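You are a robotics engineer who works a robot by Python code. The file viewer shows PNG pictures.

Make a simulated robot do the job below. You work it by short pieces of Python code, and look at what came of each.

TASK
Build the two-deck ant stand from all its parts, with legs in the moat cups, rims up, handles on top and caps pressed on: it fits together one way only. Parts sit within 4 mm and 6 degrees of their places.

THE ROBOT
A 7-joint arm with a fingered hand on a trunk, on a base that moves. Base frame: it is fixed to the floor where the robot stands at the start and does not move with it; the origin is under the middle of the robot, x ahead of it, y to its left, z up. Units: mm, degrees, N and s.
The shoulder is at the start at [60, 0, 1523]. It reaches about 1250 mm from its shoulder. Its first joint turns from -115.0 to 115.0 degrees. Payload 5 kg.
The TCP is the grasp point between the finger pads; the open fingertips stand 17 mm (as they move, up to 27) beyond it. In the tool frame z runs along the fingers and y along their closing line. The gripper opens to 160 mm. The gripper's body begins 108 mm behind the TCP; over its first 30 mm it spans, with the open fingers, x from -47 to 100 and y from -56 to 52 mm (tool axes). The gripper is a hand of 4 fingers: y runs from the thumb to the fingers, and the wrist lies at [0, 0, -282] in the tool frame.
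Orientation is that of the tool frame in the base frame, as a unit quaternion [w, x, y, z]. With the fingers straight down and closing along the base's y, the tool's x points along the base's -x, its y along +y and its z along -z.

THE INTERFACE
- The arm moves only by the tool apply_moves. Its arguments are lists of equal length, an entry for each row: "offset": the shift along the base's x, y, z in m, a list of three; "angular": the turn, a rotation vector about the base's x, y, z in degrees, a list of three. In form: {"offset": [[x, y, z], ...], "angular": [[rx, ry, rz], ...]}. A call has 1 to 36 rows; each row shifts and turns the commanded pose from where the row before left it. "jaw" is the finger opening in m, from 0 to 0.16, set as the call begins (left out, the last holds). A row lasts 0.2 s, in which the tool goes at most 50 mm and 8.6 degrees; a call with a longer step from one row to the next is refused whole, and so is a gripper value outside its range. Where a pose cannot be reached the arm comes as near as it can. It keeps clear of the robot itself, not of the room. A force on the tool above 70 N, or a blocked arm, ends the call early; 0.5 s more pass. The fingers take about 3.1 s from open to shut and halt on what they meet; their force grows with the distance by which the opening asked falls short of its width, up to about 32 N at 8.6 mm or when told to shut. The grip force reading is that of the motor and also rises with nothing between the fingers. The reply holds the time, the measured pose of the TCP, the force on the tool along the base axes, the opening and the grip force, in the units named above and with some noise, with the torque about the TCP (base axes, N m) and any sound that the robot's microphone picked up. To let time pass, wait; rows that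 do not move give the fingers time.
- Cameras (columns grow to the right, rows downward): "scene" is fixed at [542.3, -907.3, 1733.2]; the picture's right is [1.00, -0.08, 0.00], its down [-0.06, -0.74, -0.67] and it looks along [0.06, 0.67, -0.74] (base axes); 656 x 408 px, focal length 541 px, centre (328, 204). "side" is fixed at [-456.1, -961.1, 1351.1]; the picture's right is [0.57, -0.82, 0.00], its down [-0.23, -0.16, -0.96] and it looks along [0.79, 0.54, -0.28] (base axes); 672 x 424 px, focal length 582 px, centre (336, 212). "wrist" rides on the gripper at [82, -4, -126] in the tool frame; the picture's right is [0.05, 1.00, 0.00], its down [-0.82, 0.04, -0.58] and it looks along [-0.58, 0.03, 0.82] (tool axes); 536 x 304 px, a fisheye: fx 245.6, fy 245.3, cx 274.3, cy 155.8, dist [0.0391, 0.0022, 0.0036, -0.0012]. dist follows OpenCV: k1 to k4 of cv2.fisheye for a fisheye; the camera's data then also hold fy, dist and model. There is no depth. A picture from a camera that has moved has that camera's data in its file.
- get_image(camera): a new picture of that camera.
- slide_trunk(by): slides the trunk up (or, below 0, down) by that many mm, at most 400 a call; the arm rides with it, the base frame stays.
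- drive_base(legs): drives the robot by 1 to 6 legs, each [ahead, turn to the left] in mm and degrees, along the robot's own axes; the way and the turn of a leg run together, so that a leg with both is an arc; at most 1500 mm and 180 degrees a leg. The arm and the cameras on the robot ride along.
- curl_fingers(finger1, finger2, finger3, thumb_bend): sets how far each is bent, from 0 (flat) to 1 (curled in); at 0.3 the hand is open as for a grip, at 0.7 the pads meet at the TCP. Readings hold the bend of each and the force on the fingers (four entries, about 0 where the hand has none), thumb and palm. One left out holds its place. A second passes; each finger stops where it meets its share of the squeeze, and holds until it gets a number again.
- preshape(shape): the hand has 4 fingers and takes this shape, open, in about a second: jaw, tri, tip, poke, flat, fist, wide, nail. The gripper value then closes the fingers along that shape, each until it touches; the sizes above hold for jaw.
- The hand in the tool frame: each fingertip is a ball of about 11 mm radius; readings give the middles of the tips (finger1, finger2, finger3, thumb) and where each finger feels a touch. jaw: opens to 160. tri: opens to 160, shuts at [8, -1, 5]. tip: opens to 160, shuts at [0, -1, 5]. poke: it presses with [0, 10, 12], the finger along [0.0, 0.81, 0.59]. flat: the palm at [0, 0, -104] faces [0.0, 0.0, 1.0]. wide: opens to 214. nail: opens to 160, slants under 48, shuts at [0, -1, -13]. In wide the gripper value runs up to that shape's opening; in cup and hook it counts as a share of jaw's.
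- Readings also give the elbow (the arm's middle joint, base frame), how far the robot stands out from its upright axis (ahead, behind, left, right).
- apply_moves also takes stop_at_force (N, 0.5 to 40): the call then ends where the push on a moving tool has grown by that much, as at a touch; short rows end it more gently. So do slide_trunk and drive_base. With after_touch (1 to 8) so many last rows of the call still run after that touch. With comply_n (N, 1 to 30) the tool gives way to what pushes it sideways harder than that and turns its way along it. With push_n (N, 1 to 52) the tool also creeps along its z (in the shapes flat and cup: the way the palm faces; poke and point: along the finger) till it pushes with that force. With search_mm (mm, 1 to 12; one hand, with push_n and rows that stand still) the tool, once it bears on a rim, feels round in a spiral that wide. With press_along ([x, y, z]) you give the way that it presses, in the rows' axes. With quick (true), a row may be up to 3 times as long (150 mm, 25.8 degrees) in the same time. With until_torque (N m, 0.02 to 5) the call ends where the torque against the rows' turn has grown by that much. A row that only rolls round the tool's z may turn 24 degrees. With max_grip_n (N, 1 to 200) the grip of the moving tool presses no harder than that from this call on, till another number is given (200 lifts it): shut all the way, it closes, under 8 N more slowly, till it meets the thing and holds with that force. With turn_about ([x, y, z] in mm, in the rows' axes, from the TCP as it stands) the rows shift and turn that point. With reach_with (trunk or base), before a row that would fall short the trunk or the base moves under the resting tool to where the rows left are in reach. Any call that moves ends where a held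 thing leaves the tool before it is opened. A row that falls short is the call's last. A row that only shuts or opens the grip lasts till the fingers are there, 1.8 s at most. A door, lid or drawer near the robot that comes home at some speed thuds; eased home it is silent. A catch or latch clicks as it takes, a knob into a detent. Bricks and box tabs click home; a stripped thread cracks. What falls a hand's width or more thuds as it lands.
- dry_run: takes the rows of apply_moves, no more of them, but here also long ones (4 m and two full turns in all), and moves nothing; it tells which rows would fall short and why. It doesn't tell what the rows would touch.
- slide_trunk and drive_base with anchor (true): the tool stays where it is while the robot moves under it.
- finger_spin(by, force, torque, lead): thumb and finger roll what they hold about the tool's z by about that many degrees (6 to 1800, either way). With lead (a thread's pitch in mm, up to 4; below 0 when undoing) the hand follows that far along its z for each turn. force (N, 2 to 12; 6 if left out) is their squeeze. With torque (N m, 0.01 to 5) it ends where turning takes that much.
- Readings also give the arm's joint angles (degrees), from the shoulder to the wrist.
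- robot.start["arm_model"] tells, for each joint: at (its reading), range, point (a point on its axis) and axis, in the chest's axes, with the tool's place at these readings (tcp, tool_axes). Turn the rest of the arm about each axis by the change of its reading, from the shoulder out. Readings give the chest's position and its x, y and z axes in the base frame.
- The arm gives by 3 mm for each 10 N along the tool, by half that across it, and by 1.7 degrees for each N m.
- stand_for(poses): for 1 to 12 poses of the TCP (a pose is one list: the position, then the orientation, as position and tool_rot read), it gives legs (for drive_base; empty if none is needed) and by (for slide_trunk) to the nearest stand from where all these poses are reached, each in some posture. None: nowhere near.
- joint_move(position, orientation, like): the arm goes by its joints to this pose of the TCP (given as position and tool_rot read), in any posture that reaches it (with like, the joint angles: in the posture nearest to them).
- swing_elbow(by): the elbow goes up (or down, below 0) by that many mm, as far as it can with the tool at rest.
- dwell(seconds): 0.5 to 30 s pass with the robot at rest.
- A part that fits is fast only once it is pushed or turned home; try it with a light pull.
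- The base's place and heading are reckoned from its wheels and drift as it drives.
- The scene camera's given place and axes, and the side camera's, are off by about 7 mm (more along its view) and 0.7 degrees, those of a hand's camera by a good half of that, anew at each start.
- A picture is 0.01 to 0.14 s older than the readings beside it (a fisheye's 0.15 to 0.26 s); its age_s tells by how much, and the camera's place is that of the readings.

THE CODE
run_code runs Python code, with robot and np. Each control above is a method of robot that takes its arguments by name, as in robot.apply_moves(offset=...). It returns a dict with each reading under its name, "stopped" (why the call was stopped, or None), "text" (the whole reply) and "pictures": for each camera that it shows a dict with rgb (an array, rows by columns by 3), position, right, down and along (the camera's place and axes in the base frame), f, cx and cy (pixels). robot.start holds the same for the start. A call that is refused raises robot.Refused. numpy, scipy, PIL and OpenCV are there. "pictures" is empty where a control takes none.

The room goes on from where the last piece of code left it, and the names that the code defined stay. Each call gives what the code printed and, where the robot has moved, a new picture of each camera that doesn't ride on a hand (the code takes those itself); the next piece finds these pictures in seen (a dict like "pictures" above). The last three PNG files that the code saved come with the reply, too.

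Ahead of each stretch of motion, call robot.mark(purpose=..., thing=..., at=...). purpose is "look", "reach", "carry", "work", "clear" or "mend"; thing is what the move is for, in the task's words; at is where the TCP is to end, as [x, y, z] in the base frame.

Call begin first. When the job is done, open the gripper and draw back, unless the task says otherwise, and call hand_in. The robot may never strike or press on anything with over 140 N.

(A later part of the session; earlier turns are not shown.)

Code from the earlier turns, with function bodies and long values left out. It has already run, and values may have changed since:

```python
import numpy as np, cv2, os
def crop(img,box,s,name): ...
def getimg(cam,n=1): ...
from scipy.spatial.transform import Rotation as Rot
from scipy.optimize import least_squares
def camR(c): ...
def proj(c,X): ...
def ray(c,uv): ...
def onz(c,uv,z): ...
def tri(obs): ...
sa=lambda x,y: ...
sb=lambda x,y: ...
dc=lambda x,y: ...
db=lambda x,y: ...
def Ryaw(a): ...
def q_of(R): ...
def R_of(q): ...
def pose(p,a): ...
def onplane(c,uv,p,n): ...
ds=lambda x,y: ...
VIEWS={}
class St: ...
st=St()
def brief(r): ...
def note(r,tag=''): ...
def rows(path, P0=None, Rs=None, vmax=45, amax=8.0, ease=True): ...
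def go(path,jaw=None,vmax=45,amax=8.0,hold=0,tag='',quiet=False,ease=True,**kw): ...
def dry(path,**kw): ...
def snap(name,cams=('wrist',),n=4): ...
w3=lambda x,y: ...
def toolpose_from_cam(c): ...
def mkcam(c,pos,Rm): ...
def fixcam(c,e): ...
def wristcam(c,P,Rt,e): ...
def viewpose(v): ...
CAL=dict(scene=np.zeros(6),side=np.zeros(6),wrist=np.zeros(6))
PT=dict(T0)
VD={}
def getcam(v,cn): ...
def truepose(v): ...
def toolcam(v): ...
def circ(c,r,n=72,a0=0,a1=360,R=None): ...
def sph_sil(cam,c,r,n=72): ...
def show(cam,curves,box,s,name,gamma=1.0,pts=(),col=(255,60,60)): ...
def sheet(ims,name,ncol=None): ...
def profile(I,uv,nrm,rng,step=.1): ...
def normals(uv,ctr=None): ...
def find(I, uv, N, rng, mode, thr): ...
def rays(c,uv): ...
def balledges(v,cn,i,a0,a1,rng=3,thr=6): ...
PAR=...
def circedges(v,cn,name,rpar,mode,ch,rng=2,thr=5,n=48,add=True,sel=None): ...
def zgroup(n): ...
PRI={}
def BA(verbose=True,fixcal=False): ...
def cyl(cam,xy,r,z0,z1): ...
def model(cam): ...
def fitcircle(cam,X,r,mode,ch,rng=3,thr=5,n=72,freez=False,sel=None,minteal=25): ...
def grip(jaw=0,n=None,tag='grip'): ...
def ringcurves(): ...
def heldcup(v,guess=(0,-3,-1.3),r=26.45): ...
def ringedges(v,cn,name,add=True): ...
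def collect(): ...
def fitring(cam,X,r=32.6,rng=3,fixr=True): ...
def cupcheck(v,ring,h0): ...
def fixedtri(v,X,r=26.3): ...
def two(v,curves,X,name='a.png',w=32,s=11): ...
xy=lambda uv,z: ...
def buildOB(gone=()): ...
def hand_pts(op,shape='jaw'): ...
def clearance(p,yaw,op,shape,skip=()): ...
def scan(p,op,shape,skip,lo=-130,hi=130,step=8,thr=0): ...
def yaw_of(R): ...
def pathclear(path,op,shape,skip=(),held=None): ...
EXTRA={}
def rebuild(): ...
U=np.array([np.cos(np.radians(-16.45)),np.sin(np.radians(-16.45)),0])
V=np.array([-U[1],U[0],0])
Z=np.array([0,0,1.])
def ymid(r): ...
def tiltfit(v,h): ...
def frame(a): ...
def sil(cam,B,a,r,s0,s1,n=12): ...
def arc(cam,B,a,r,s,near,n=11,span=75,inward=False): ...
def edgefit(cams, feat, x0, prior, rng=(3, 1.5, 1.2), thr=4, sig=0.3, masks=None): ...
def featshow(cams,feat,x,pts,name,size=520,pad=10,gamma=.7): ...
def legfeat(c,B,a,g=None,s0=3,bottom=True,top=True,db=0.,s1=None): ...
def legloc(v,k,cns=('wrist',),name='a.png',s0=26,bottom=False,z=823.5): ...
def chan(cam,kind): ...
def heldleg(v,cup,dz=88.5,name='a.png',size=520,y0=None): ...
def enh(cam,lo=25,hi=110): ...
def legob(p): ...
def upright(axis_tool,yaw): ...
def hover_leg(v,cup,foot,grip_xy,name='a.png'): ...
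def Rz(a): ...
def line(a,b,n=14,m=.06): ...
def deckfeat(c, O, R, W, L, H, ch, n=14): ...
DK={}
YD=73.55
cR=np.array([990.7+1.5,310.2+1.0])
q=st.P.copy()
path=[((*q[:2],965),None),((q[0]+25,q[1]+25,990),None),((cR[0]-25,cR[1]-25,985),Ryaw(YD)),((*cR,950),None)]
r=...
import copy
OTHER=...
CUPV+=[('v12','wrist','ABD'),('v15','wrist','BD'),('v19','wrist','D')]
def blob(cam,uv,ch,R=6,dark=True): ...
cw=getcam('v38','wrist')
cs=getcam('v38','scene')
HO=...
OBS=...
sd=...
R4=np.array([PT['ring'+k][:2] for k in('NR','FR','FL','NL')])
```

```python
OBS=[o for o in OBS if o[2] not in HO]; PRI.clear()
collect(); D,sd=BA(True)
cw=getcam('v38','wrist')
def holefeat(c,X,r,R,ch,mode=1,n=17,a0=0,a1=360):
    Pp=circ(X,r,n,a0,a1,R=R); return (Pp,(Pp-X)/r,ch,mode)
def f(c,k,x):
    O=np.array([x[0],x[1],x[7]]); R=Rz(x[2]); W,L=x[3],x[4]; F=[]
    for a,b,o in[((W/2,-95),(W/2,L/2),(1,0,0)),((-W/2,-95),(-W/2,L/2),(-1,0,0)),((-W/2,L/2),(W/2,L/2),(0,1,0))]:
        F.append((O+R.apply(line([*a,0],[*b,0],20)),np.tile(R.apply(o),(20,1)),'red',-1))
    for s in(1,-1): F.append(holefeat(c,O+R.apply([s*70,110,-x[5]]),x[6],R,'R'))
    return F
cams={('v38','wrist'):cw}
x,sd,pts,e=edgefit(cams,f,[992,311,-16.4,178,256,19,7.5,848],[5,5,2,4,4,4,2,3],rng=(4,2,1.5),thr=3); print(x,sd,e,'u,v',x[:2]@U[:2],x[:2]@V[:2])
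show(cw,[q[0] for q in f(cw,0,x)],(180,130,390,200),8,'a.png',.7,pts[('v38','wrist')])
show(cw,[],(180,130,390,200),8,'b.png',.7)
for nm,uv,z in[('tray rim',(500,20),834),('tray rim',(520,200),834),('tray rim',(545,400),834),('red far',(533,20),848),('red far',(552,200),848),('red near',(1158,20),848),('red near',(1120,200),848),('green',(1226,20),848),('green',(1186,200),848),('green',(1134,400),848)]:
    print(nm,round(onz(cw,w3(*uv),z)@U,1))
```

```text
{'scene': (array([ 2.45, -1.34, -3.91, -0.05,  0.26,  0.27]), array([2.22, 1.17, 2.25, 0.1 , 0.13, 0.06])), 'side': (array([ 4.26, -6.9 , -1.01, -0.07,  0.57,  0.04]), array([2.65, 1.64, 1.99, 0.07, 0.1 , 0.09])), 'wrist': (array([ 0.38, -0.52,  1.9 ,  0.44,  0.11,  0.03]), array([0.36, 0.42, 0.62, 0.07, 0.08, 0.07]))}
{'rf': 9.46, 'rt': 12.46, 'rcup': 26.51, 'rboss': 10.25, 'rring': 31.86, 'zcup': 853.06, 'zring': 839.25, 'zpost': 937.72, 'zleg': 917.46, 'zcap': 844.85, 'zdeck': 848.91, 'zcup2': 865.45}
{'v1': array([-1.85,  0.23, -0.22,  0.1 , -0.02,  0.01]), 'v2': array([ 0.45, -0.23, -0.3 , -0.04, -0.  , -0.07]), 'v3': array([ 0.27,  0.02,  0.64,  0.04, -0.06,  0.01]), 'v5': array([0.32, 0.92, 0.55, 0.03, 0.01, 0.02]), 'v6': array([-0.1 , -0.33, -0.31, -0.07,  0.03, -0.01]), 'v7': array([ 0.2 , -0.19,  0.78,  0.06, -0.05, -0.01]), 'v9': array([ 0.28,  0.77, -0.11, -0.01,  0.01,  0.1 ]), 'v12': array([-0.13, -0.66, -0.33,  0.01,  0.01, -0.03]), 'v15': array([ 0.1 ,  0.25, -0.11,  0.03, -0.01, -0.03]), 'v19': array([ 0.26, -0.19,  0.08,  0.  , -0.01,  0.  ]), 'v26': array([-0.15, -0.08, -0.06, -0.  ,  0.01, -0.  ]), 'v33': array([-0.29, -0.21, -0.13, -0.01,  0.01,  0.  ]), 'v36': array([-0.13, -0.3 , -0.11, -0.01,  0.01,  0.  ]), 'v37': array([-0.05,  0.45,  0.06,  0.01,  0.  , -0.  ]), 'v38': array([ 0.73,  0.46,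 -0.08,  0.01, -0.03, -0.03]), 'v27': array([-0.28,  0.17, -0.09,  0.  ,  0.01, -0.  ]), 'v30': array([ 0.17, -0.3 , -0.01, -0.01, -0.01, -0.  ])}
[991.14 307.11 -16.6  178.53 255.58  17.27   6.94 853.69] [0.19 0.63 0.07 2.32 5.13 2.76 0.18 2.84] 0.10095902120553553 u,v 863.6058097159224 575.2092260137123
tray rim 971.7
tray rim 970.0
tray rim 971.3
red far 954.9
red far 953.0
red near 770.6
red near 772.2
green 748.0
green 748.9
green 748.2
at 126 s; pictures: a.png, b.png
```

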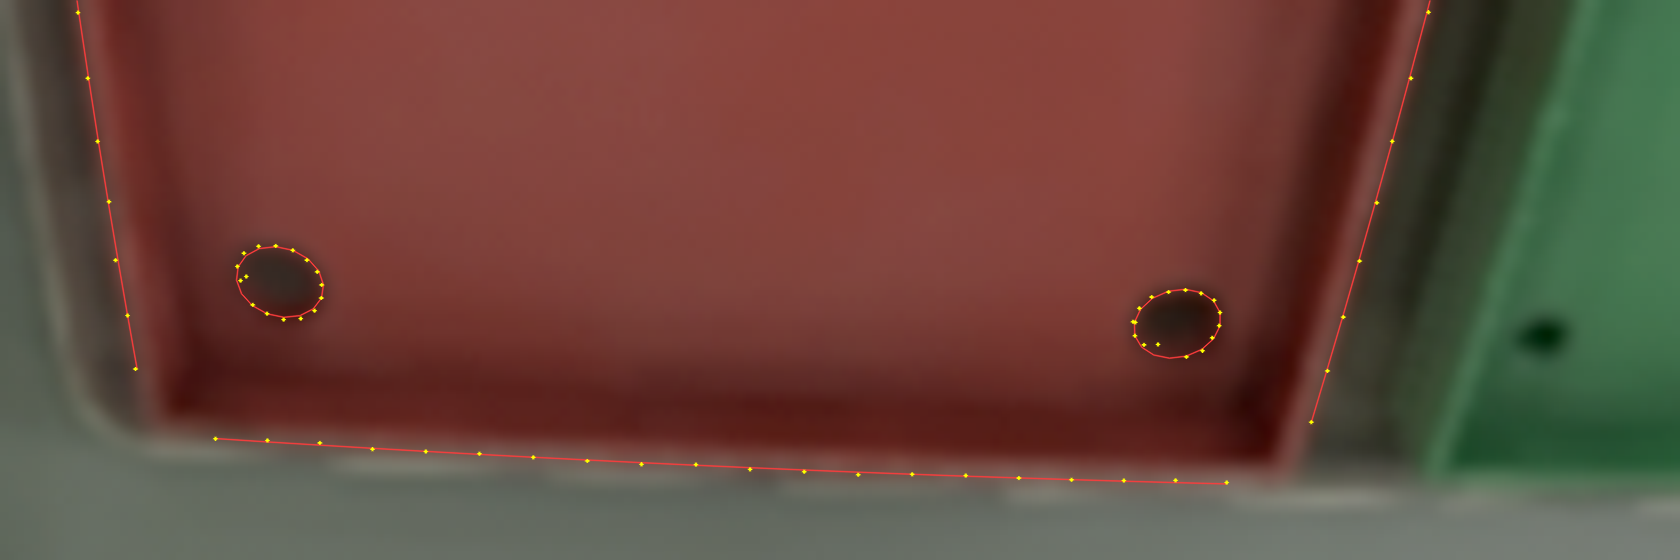

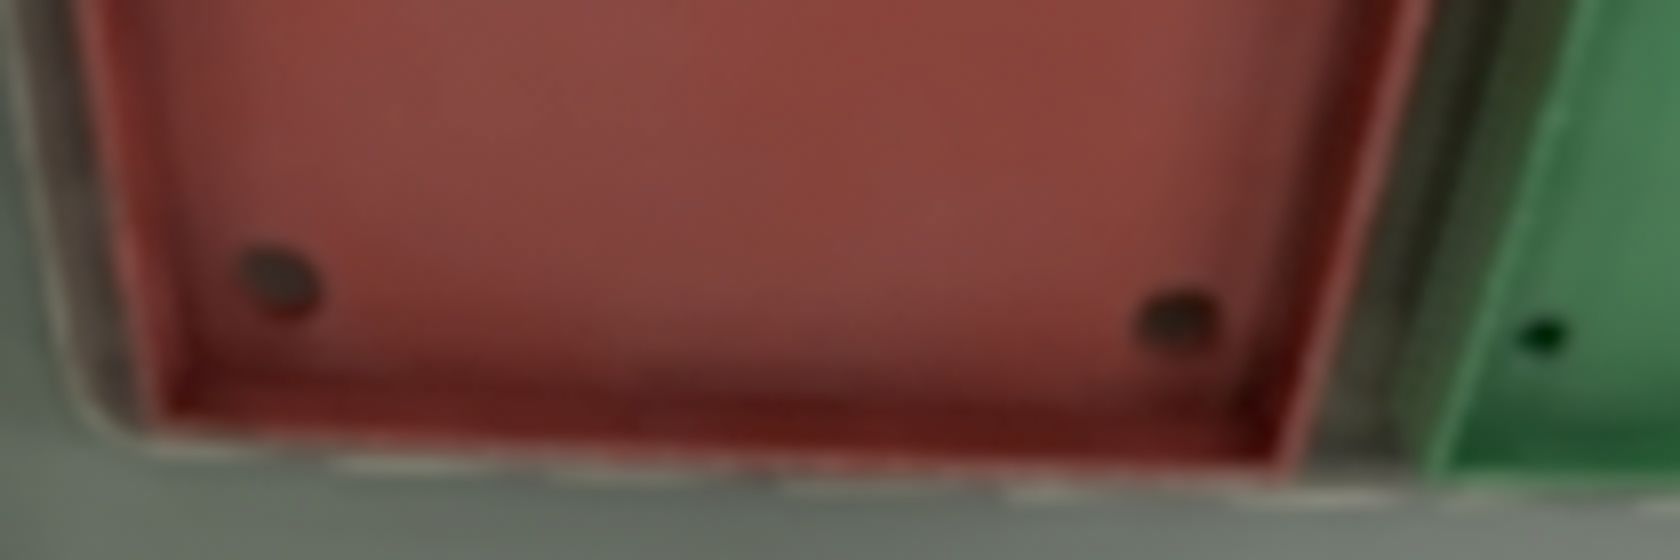

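```python
P,Rt=truepose('v38'); print(P,toolpose_from_cam(VIEWS['v38']['wrist'])[0]); tips=VIEWS['v38']['wrist']['read']['fingertips']; ims=[]
for cn in('side','scene'):
    c=getcam('v38',cn)
    for i in(0,3):
        X=P+Rt.apply(tips[i]); m=proj(c,X)[0]
        ims.append(show(c,[sph_sil(c,P+Rt.apply(t),12.5 if j==3 else 9.6) for j,t in enumerate(tips)],(m[0]-16,m[1]-20,m[0]+16,m[1]+12),14,None,.7))
sheet(ims,'a.png')
def legpos(v,k,name=None,z=839.8):
    cams={(v,cn):getcam(v,cn) for cn in('scene','side')}
    def f(c,key,x): return [(X,O,'gray',1) for X,O,_,_ in legfeat(c,np.array([x[0],x[1],x[2]]),Z,s0=(48 if key[1]=='scene' else 36),bottom=False,s1=56)]
    x,sd,pts,e=edgefit(cams,f,[*PT['CUP'+k][:2],z],[3,3,2],rng=(2.5,1.5,1.2)); print(k,x,'sd',sd,round(e,2),'cup',PT['CUP'+k][:2])
    if name: featshow(cams,f,x,pts,name,size=400)
    return x
ST={k:legpos('v38',k,'b.png' if k=='FL' else None) for k in('NR','FR','FL','NL')}
def rectfit(D,W=140,L=220):
    loc=np.array([[-W/2,-L/2],[W/2,-L/2],[W/2,L/2],[-W/2,L/2]]); Q=np.array([D[k][:2] for k in('NR','FR','FL','NL')])
    s=least_squares(lambda x:(x[:2]+Rz(x[2]).apply(np.c_[loc,np.zeros(4)])[:,:2]-Q).ravel(),[*Q.mean(0),-16.4]); print('rect',s.x,'resid',(-s.fun).reshape(4,2).round(2).tolist()); return s.x
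RECT=rectfit(ST); rectfit({k:PT['ring'+k] for k in ST})
cs=getcam('v38','scene'); show(cs,[],(415,50,505,125),14,'c.png',.7)
```

```text
[992.68 312.98 950.32] [992.3  312.73 950.2 ]
NR [603.29 -84.77 838.96] sd [0.22 0.34 0.42] 0.14 cup [602.86 -84.37]
FR [ 736.08 -124.03  838.81] sd [0.27 0.33 0.46] 0.06 cup [ 735.79 -124.75]
FL [798.91  86.45 838.97] sd [0.28 0.51 0.48] 0.14 cup [799.02  86.94]
NL [665.39 125.22 839.32] sd [0.22 0.43 0.44] 0.14 cup [665.54 126.63]
rect [700.92   0.72 -16.49] resid [[0.71, 0.13], [-0.75, 0.59], [-0.34, 0.12], [0.38, -0.84]]
rect [700.67   1.14 -16.54] resid [[-0.09, 0.07], [0.1, -0.03], [-0.0, 0.01], [-0.01, -0.05]]
at 126 s; pictures: a.png, b.png, c.png
```

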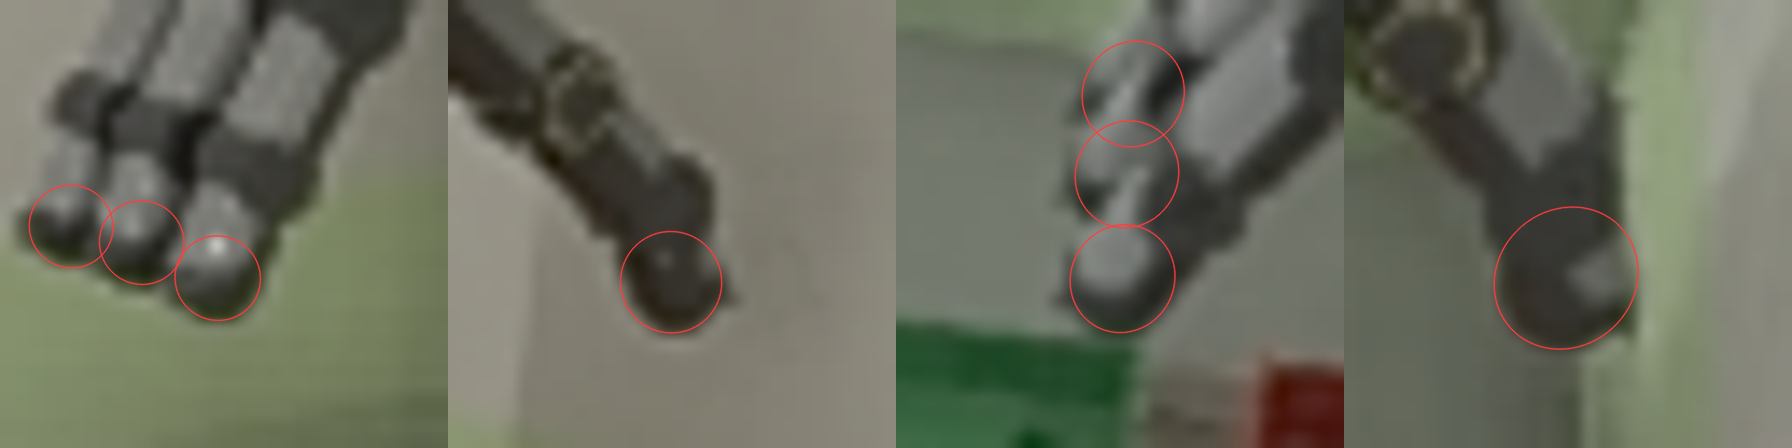

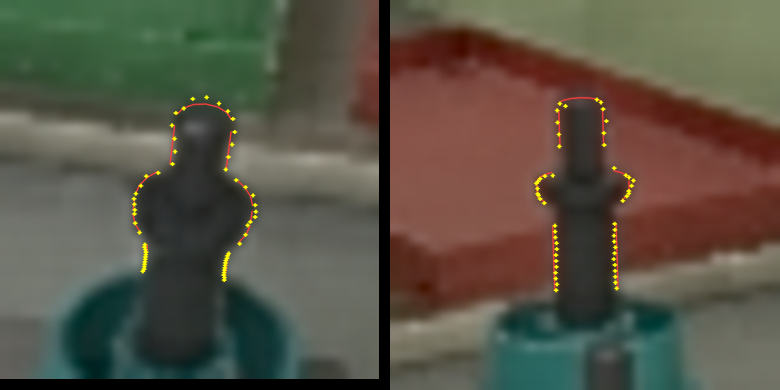

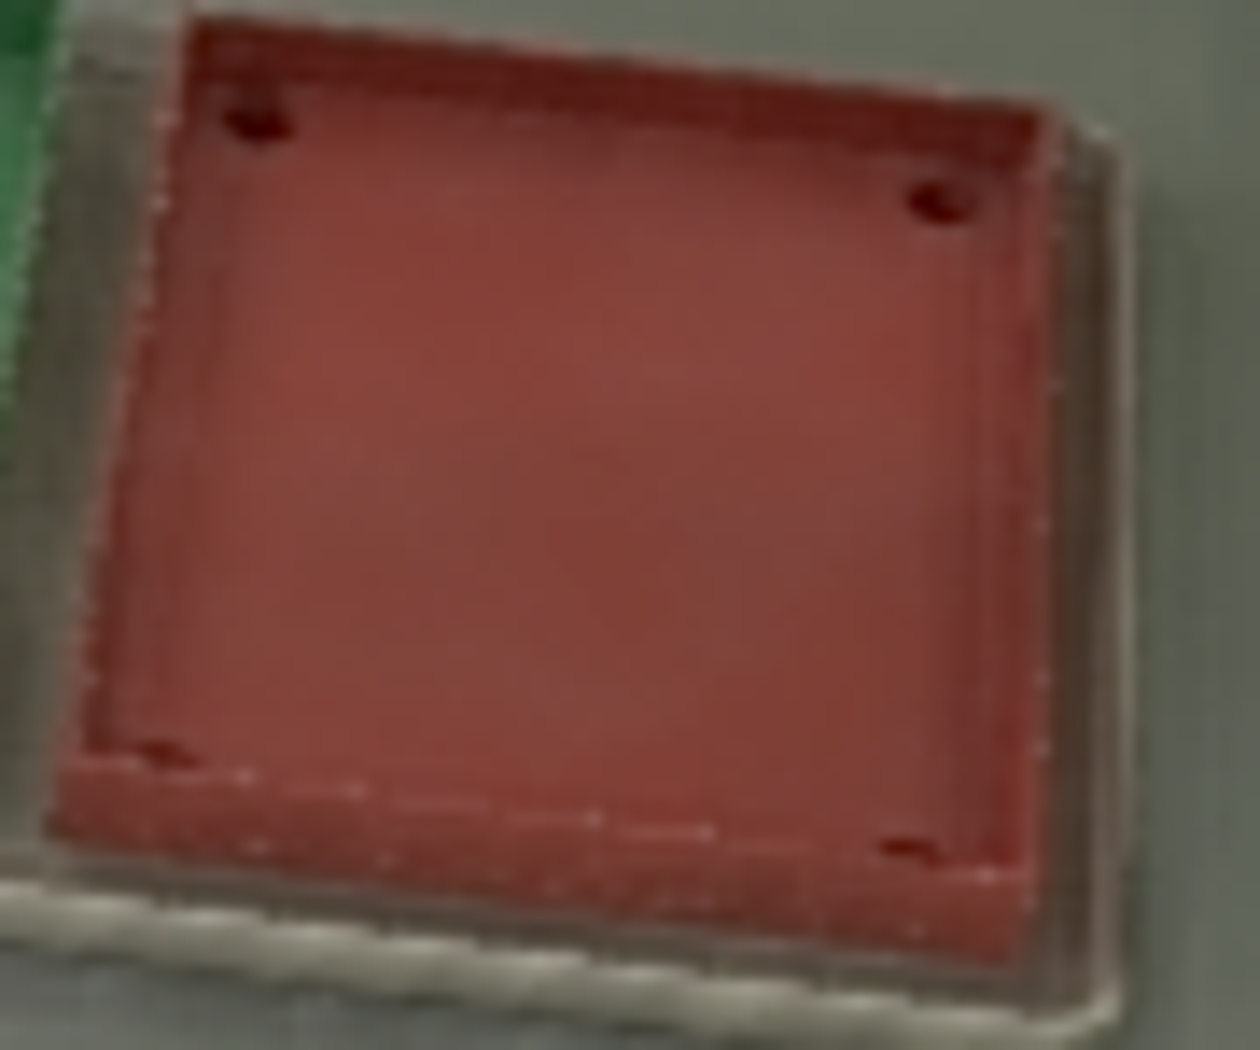

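```python
cams={('v38','wrist'):getcam('v38','wrist'),('v38','scene'):getcam('v38','scene'),('v0','side'):getcam('v0','side'),('v20','wrist'):getcam('v20','wrist'),('v13','wrist'):getcam('v13','wrist')}
def f(c,k,x):
    R=Rz(x[2]); W,L,zb,zt,zh=x[3:8]; O=np.array([x[0],x[1],zb]); F=[]
    if k[0]=='v38' and k[1]=='wrist':
        b=x[9]
        for a_,b_,o in[((W/2+b,-95),(W/2+b,L/2),(1,0,0)),((-W/2-b,-95),(-W/2-b,L/2),(-1,0,0)),((-W/2,L/2+b),(W/2,L/2+b),(0,1,0))]:
            F.append((O+R.apply(line([*a_,zt-zb],[*b_,zt-zb],16)),np.tile(R.apply(o),(16,1)),'red',-1))
        for s in(1,-1): F.append(holefeat(c,O+R.apply([s*70,110,zh-zb]),x[8],R,'R'))
    elif k[1]=='wrist':
        u0,u1={'v20':(-20,85),'v13':(-88,-30)}[k[0]]
        F.append((O+R.apply(line([u0,-L/2,0],[u1,-L/2,0],10)),np.tile(R.apply([0,-1,0]),(10,1)),'red',-1))
    else:
        b=x[10]; F=deckfeat(c,O-[0,0,b*.7],R,W+1.4*b,L+1.4*b,zt-zb+1.4*b,'red')
        if k[1]=='side': F=F[1:3]
    return F
x,sd,pts,e=edgefit(cams,f,[991,309,-16.5,178,256,828,852,835,7,0.3,0.5],[5,5,2,4,4,5,5,5,2,.5,.7],rng=(5,2,1.5),thr=3); print(x,sd,e,'u,v',x[:2]@U[:2],x[:2]@V[:2])
DR=x.copy()
def boxlines(O,R,W,L,H):
    cor=[np.array([sx*W/2,sy*L/2,0]) for sx,sy in[(-1,-1),(1,-1),(1,1),(-1,1)]]
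    return [O+R.apply(line(cor[i]+[0,0,h],cor[(i+1)%4]+[0,0,h],20,0)) for i in range(4) for h in(0,H)]+[O+R.apply(line(c,c+[0,0,H],2,0)) for c in cor]
BL=boxlines(np.array([x[0],x[1],x[5]]),Rz(x[2]),x[3],x[4],x[6]-x[5])
show(cams[('v20','wrist')],BL,(265,170,400,304),8,'a.png',.6,pts[('v20','wrist')],col=(80,255,255))
show(cams[('v13','wrist')],BL,(170,200,390,304),7,'b.png',.6,pts[('v13','wrist')],col=(80,255,255))
show(cams[('v0','side')],BL,(215,175,325,220),14,'c.png',.7,col=(80,255,255))
```

```text
[991.07 307.   -16.62 180.58 261.92 832.17 849.85 836.55   6.92   0.55   0.24] [0.19 0.57 0.07 0.85 1.61 1.24 0.58 0.72 0.17 0.5  0.43] 0.1410291285272163 u,v 863.5710163787315 575.0810291398874
at 126 s; pictures: a.png, b.png, c.png
```

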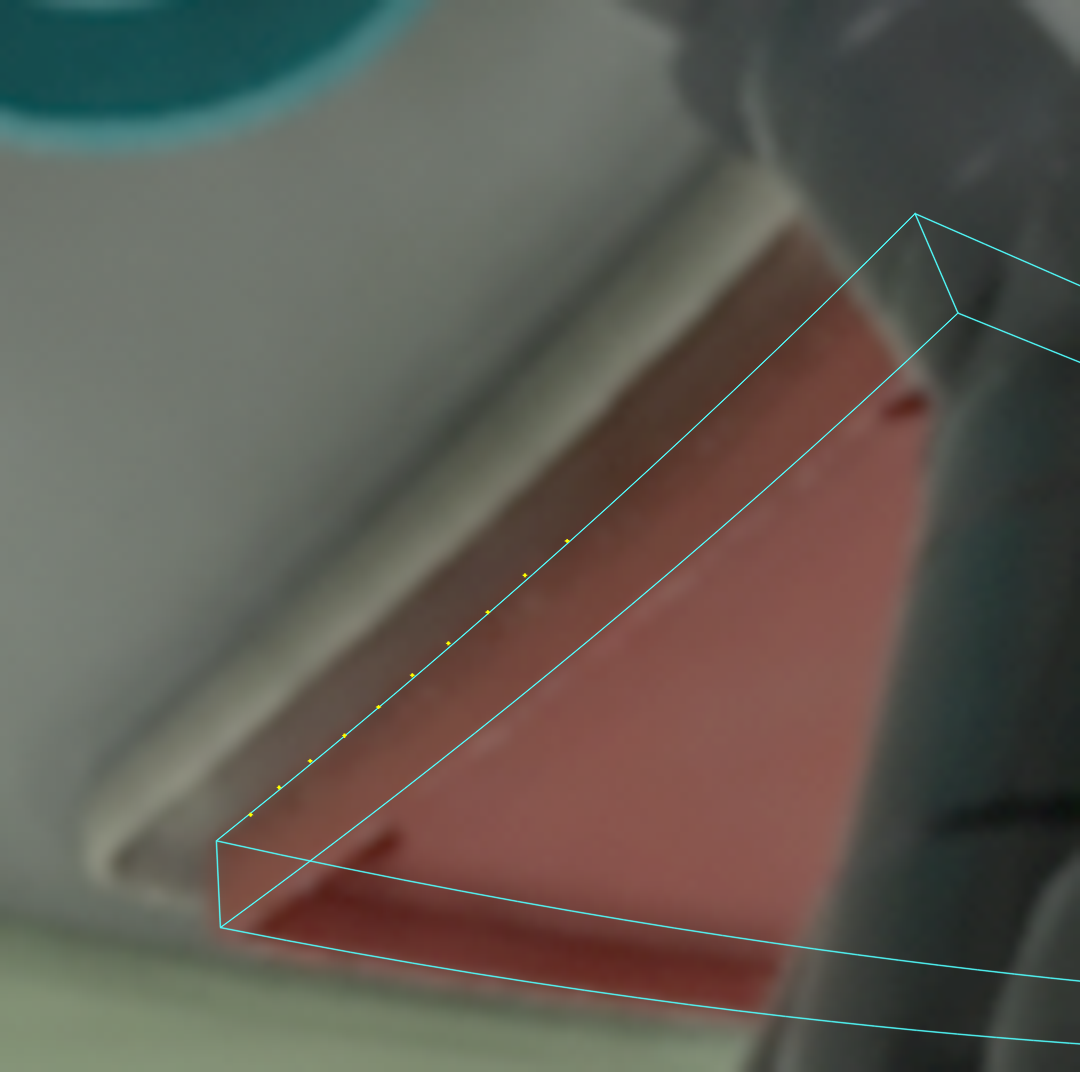

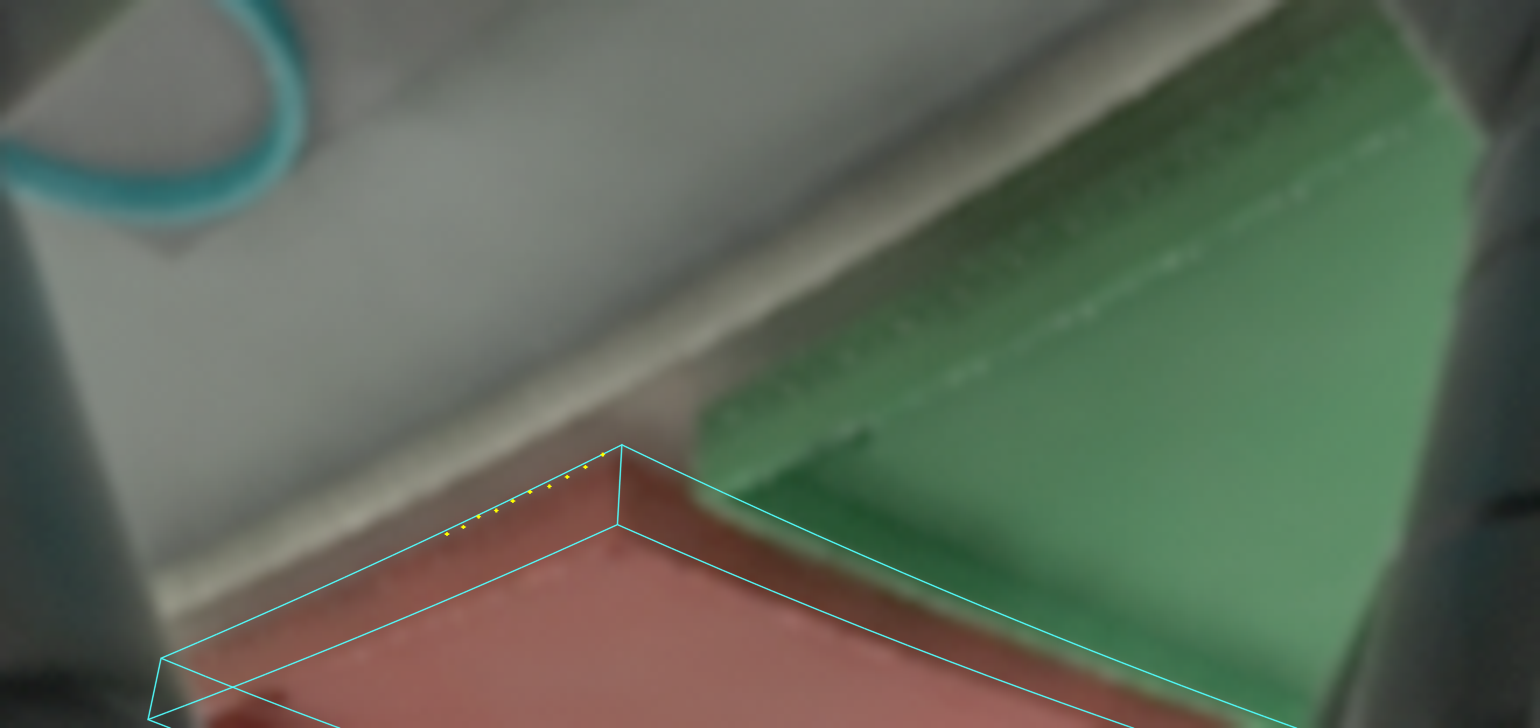

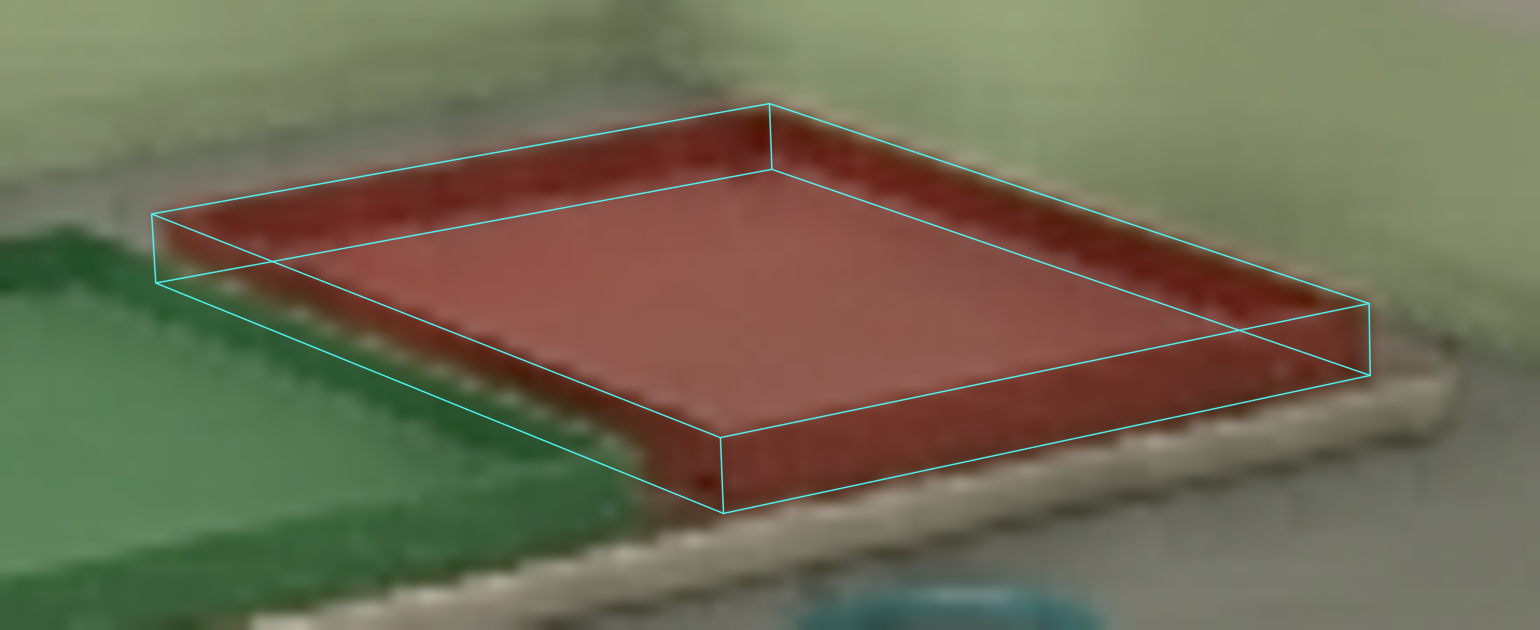

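```python
YD=73.4
r=go([((990.6,306.3,872),Ryaw(YD))],jaw=184,vmax=16,hold=2)
snap('v39',('wrist','scene','side'),n=8)
def deck_by_hand(v,x0,zt,zh,rh,ch,hch,name='a.png',free_z=True):
    cw=getcam(v,'wrist')
    def f(c,k,x):
        O=np.array([x[0],x[1],zt+x[3]]); R=Rz(x[2]); W,L=181.2,261.2; F=[]
        for a,b,o in[((W/2,-60),(W/2,L/2),(1,0,0)),((-W/2,-60),(-W/2,L/2),(-1,0,0)),((-W/2,L/2),(W/2,L/2),(0,1,0))]:
            F.append((O+R.apply(line([*a,0],[*b,0],24)),np.tile(R.apply(o),(24,1)),ch,-1))
        for s in(1,-1): F.append(holefeat(c,O+R.apply([s*70,110,zh-zt]),rh,R,hch))
        return F
    x,sd,pts,e=edgefit({0:cw},f,[*x0,0],[4,4,1.5,2],rng=(4,2,1.5),thr=3); print('deck by hand',x,sd,round(e,2))
    if name: show(cw,[q[0] for q in f(cw,0,x)],(60,30,480,280),3.8,name,.7,pts[0],col=(80,255,255))
    return x
x=deck_by_hand('v39',[991,307,-16.6],850,836.3,7,'red','R')
P,Rt=truepose('v39'); print(P,'deck middle in tool',Rt.inv().apply([x[0],x[1],850+x[3]]-P),'tool yaw',yaw_of(Rt))
for t in r['fingertips']: X=P+Rt.apply(t); print('tip u rel. deck',round((X[:2]-x[:2])@U[:2],1),'z',round(X[2],1))
c=getcam('v39','scene'); show(c,[],(395,0,525,125),9,'b.png',.7)
```

```text
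cmd [990.6 306.3 872. ] stopped: None | time_s: 128.4 | position: [991.1, 308.2, 872.7] | tool_rot: [0.001, -0.599, 0.8, 0.003] | contact_force: [-0.3, 0.1, -0.7] | moment: [-0.01, -0.01, 0.01] | width: 182.9 | grasp_force: 0.1 | finger forces: [0.1, 0.0, 0.0, 0.0, 0.0, 0.1] | fingertips: [[29.9, 103.2, -1.9], [-0.3, 103.1, -0.8], [-29.6, 102.6, -1.9], [0.1, -105.3, -3.6]] | joint angles: [1.0, 93.5, 57.8, 51.6, 108.8, -62.7, 63.5]
  >> mean force: [0.56, 0.12, 0.0]
  >> joints allow a turn about the tool's z of: [110.0, -230.0]
deck by hand [989.84 306.96 -16.6    0.89] [0.11 0.23 0.07 0.13] 0.11
[990.66 307.95 872.63] deck middle in tool [ 1.28  0.44 21.73] tool yaw 73.59456984287212
tip u rel. deck -102.7 z 874.8
tip u rel. deck -102.6 z 873.8
tip u rel. deck -102.1 z 875.0
tip u rel. deck 105.8 z 875.9
at 128 s; pictures: scene, side, a.png, b.png
```

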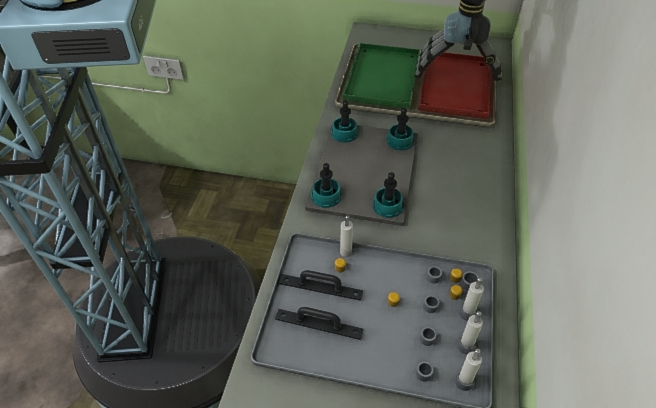

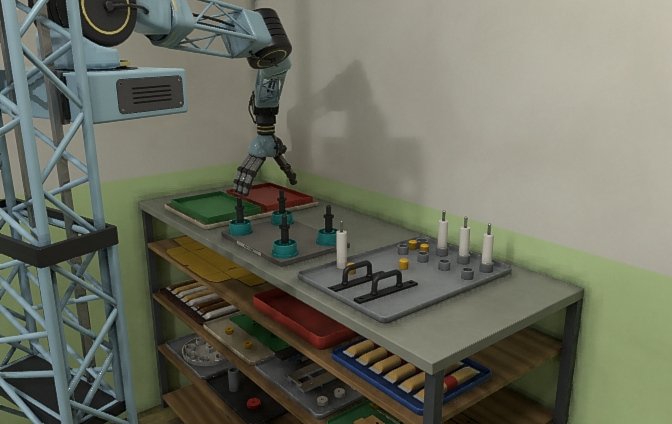

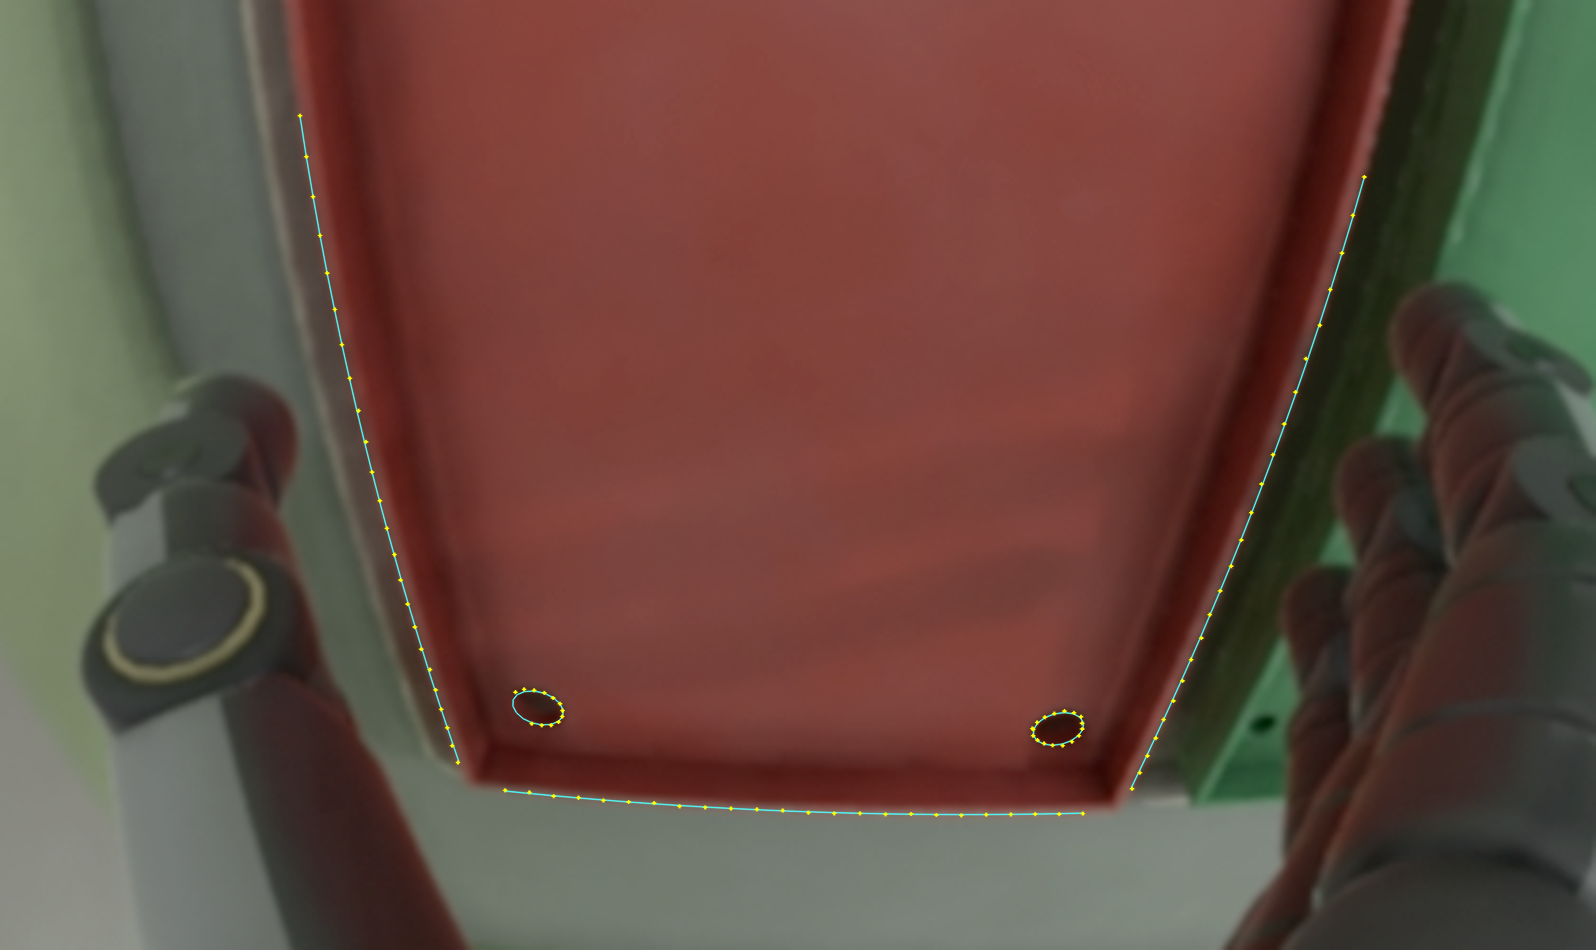

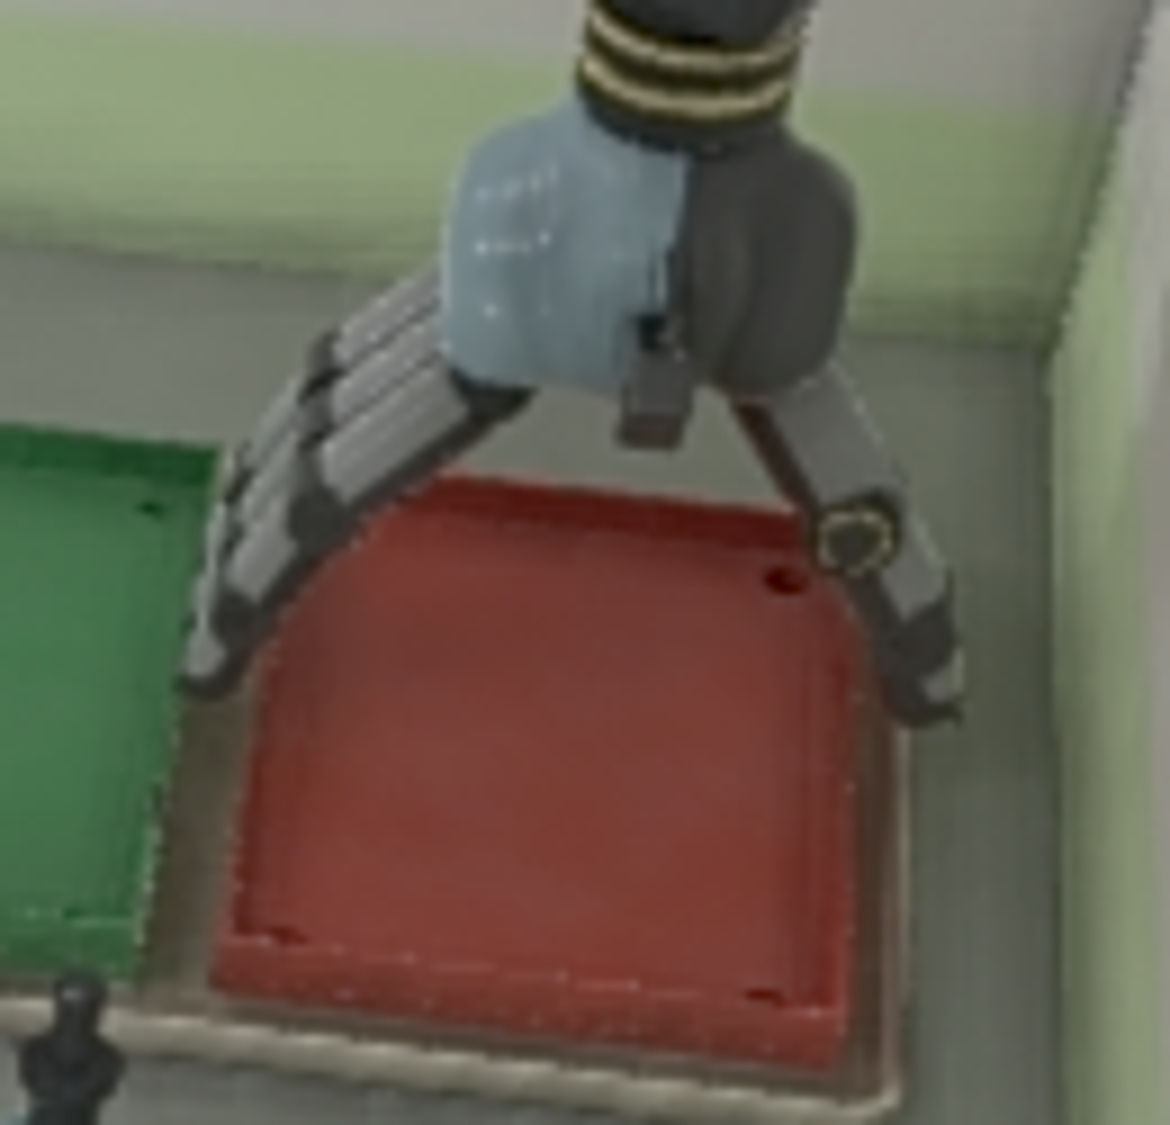

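```python
d=1.4*U-1.0*V
r=go([(st.P+d-8*Z,None),(st.P+d-28.5*Z,None)],vmax=4.6,ease=False,stop_at_force=4)
snap('v40',('wrist','scene','side'),n=6)
x=deck_by_hand('v40',[990,307,-16.6],850,836.3,7,'red','R')
P,Rt=truepose('v40'); print(P,'deck middle in tool',Rt.inv().apply([x[0],x[1],850+x[3]]-P),'tool yaw',yaw_of(Rt))
for t in r['fingertips']: X=P+Rt.apply(t); print('tip u rel. deck',round((X[:2]-x[:2])@U[:2],1),'z',round(X[2],1))
c=getcam('v40','scene'); show(c,[],(395,10,525,125),9,'b.png',.7)
```

```text
cmd [991.66 304.94 843.5 ] stopped: None | time_s: 130.2 | position: [993.7, 305.8, 845.1] | tool_rot: [0.0, -0.599, 0.801, 0.003] | contact_force: [-0.4, -0.6, 2.5] | moment: [-0.01, 0.02, -0.01] | width: 182.9 | grasp_force: 0.1 | finger forces: [1.0, 1.0, 0.2, 0.0, 1.2, 0.0] | fingertips: [[29.9, 103.2, -1.9], [-0.3, 103.1, -0.8], [-29.6, 102.6, -1.9], [0.1, -105.3, -3.6]] | joint angles: [-0.1, 96.0, 57.6, 48.2, 108.6, -62.0, 61.8]
  >> touch: [[30.2, 98.5, -5.3], [0.9, 100.8, -3.9], -, [0.8, -105.2, 8.0]]
  >> joints allow a turn about the tool's z of: [110.0, -230.0]
deck by hand [990.79 307.52 -16.59  -1.32] [0.13 0.25 0.08 0.13] 0.2
[993.06 306.51 844.99] deck middle in tool [-0.35  2.48 -3.68] tool yaw 73.5582007255496
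tip u rel. deck -100.7 z 847.2
tip u rel. deck -100.6 z 846.2
tip u rel. deck -100.1 z 847.5
tip u rel. deck 107.8 z 848.2
at 130 s; pictures: scene, side, a.png, b.png
```

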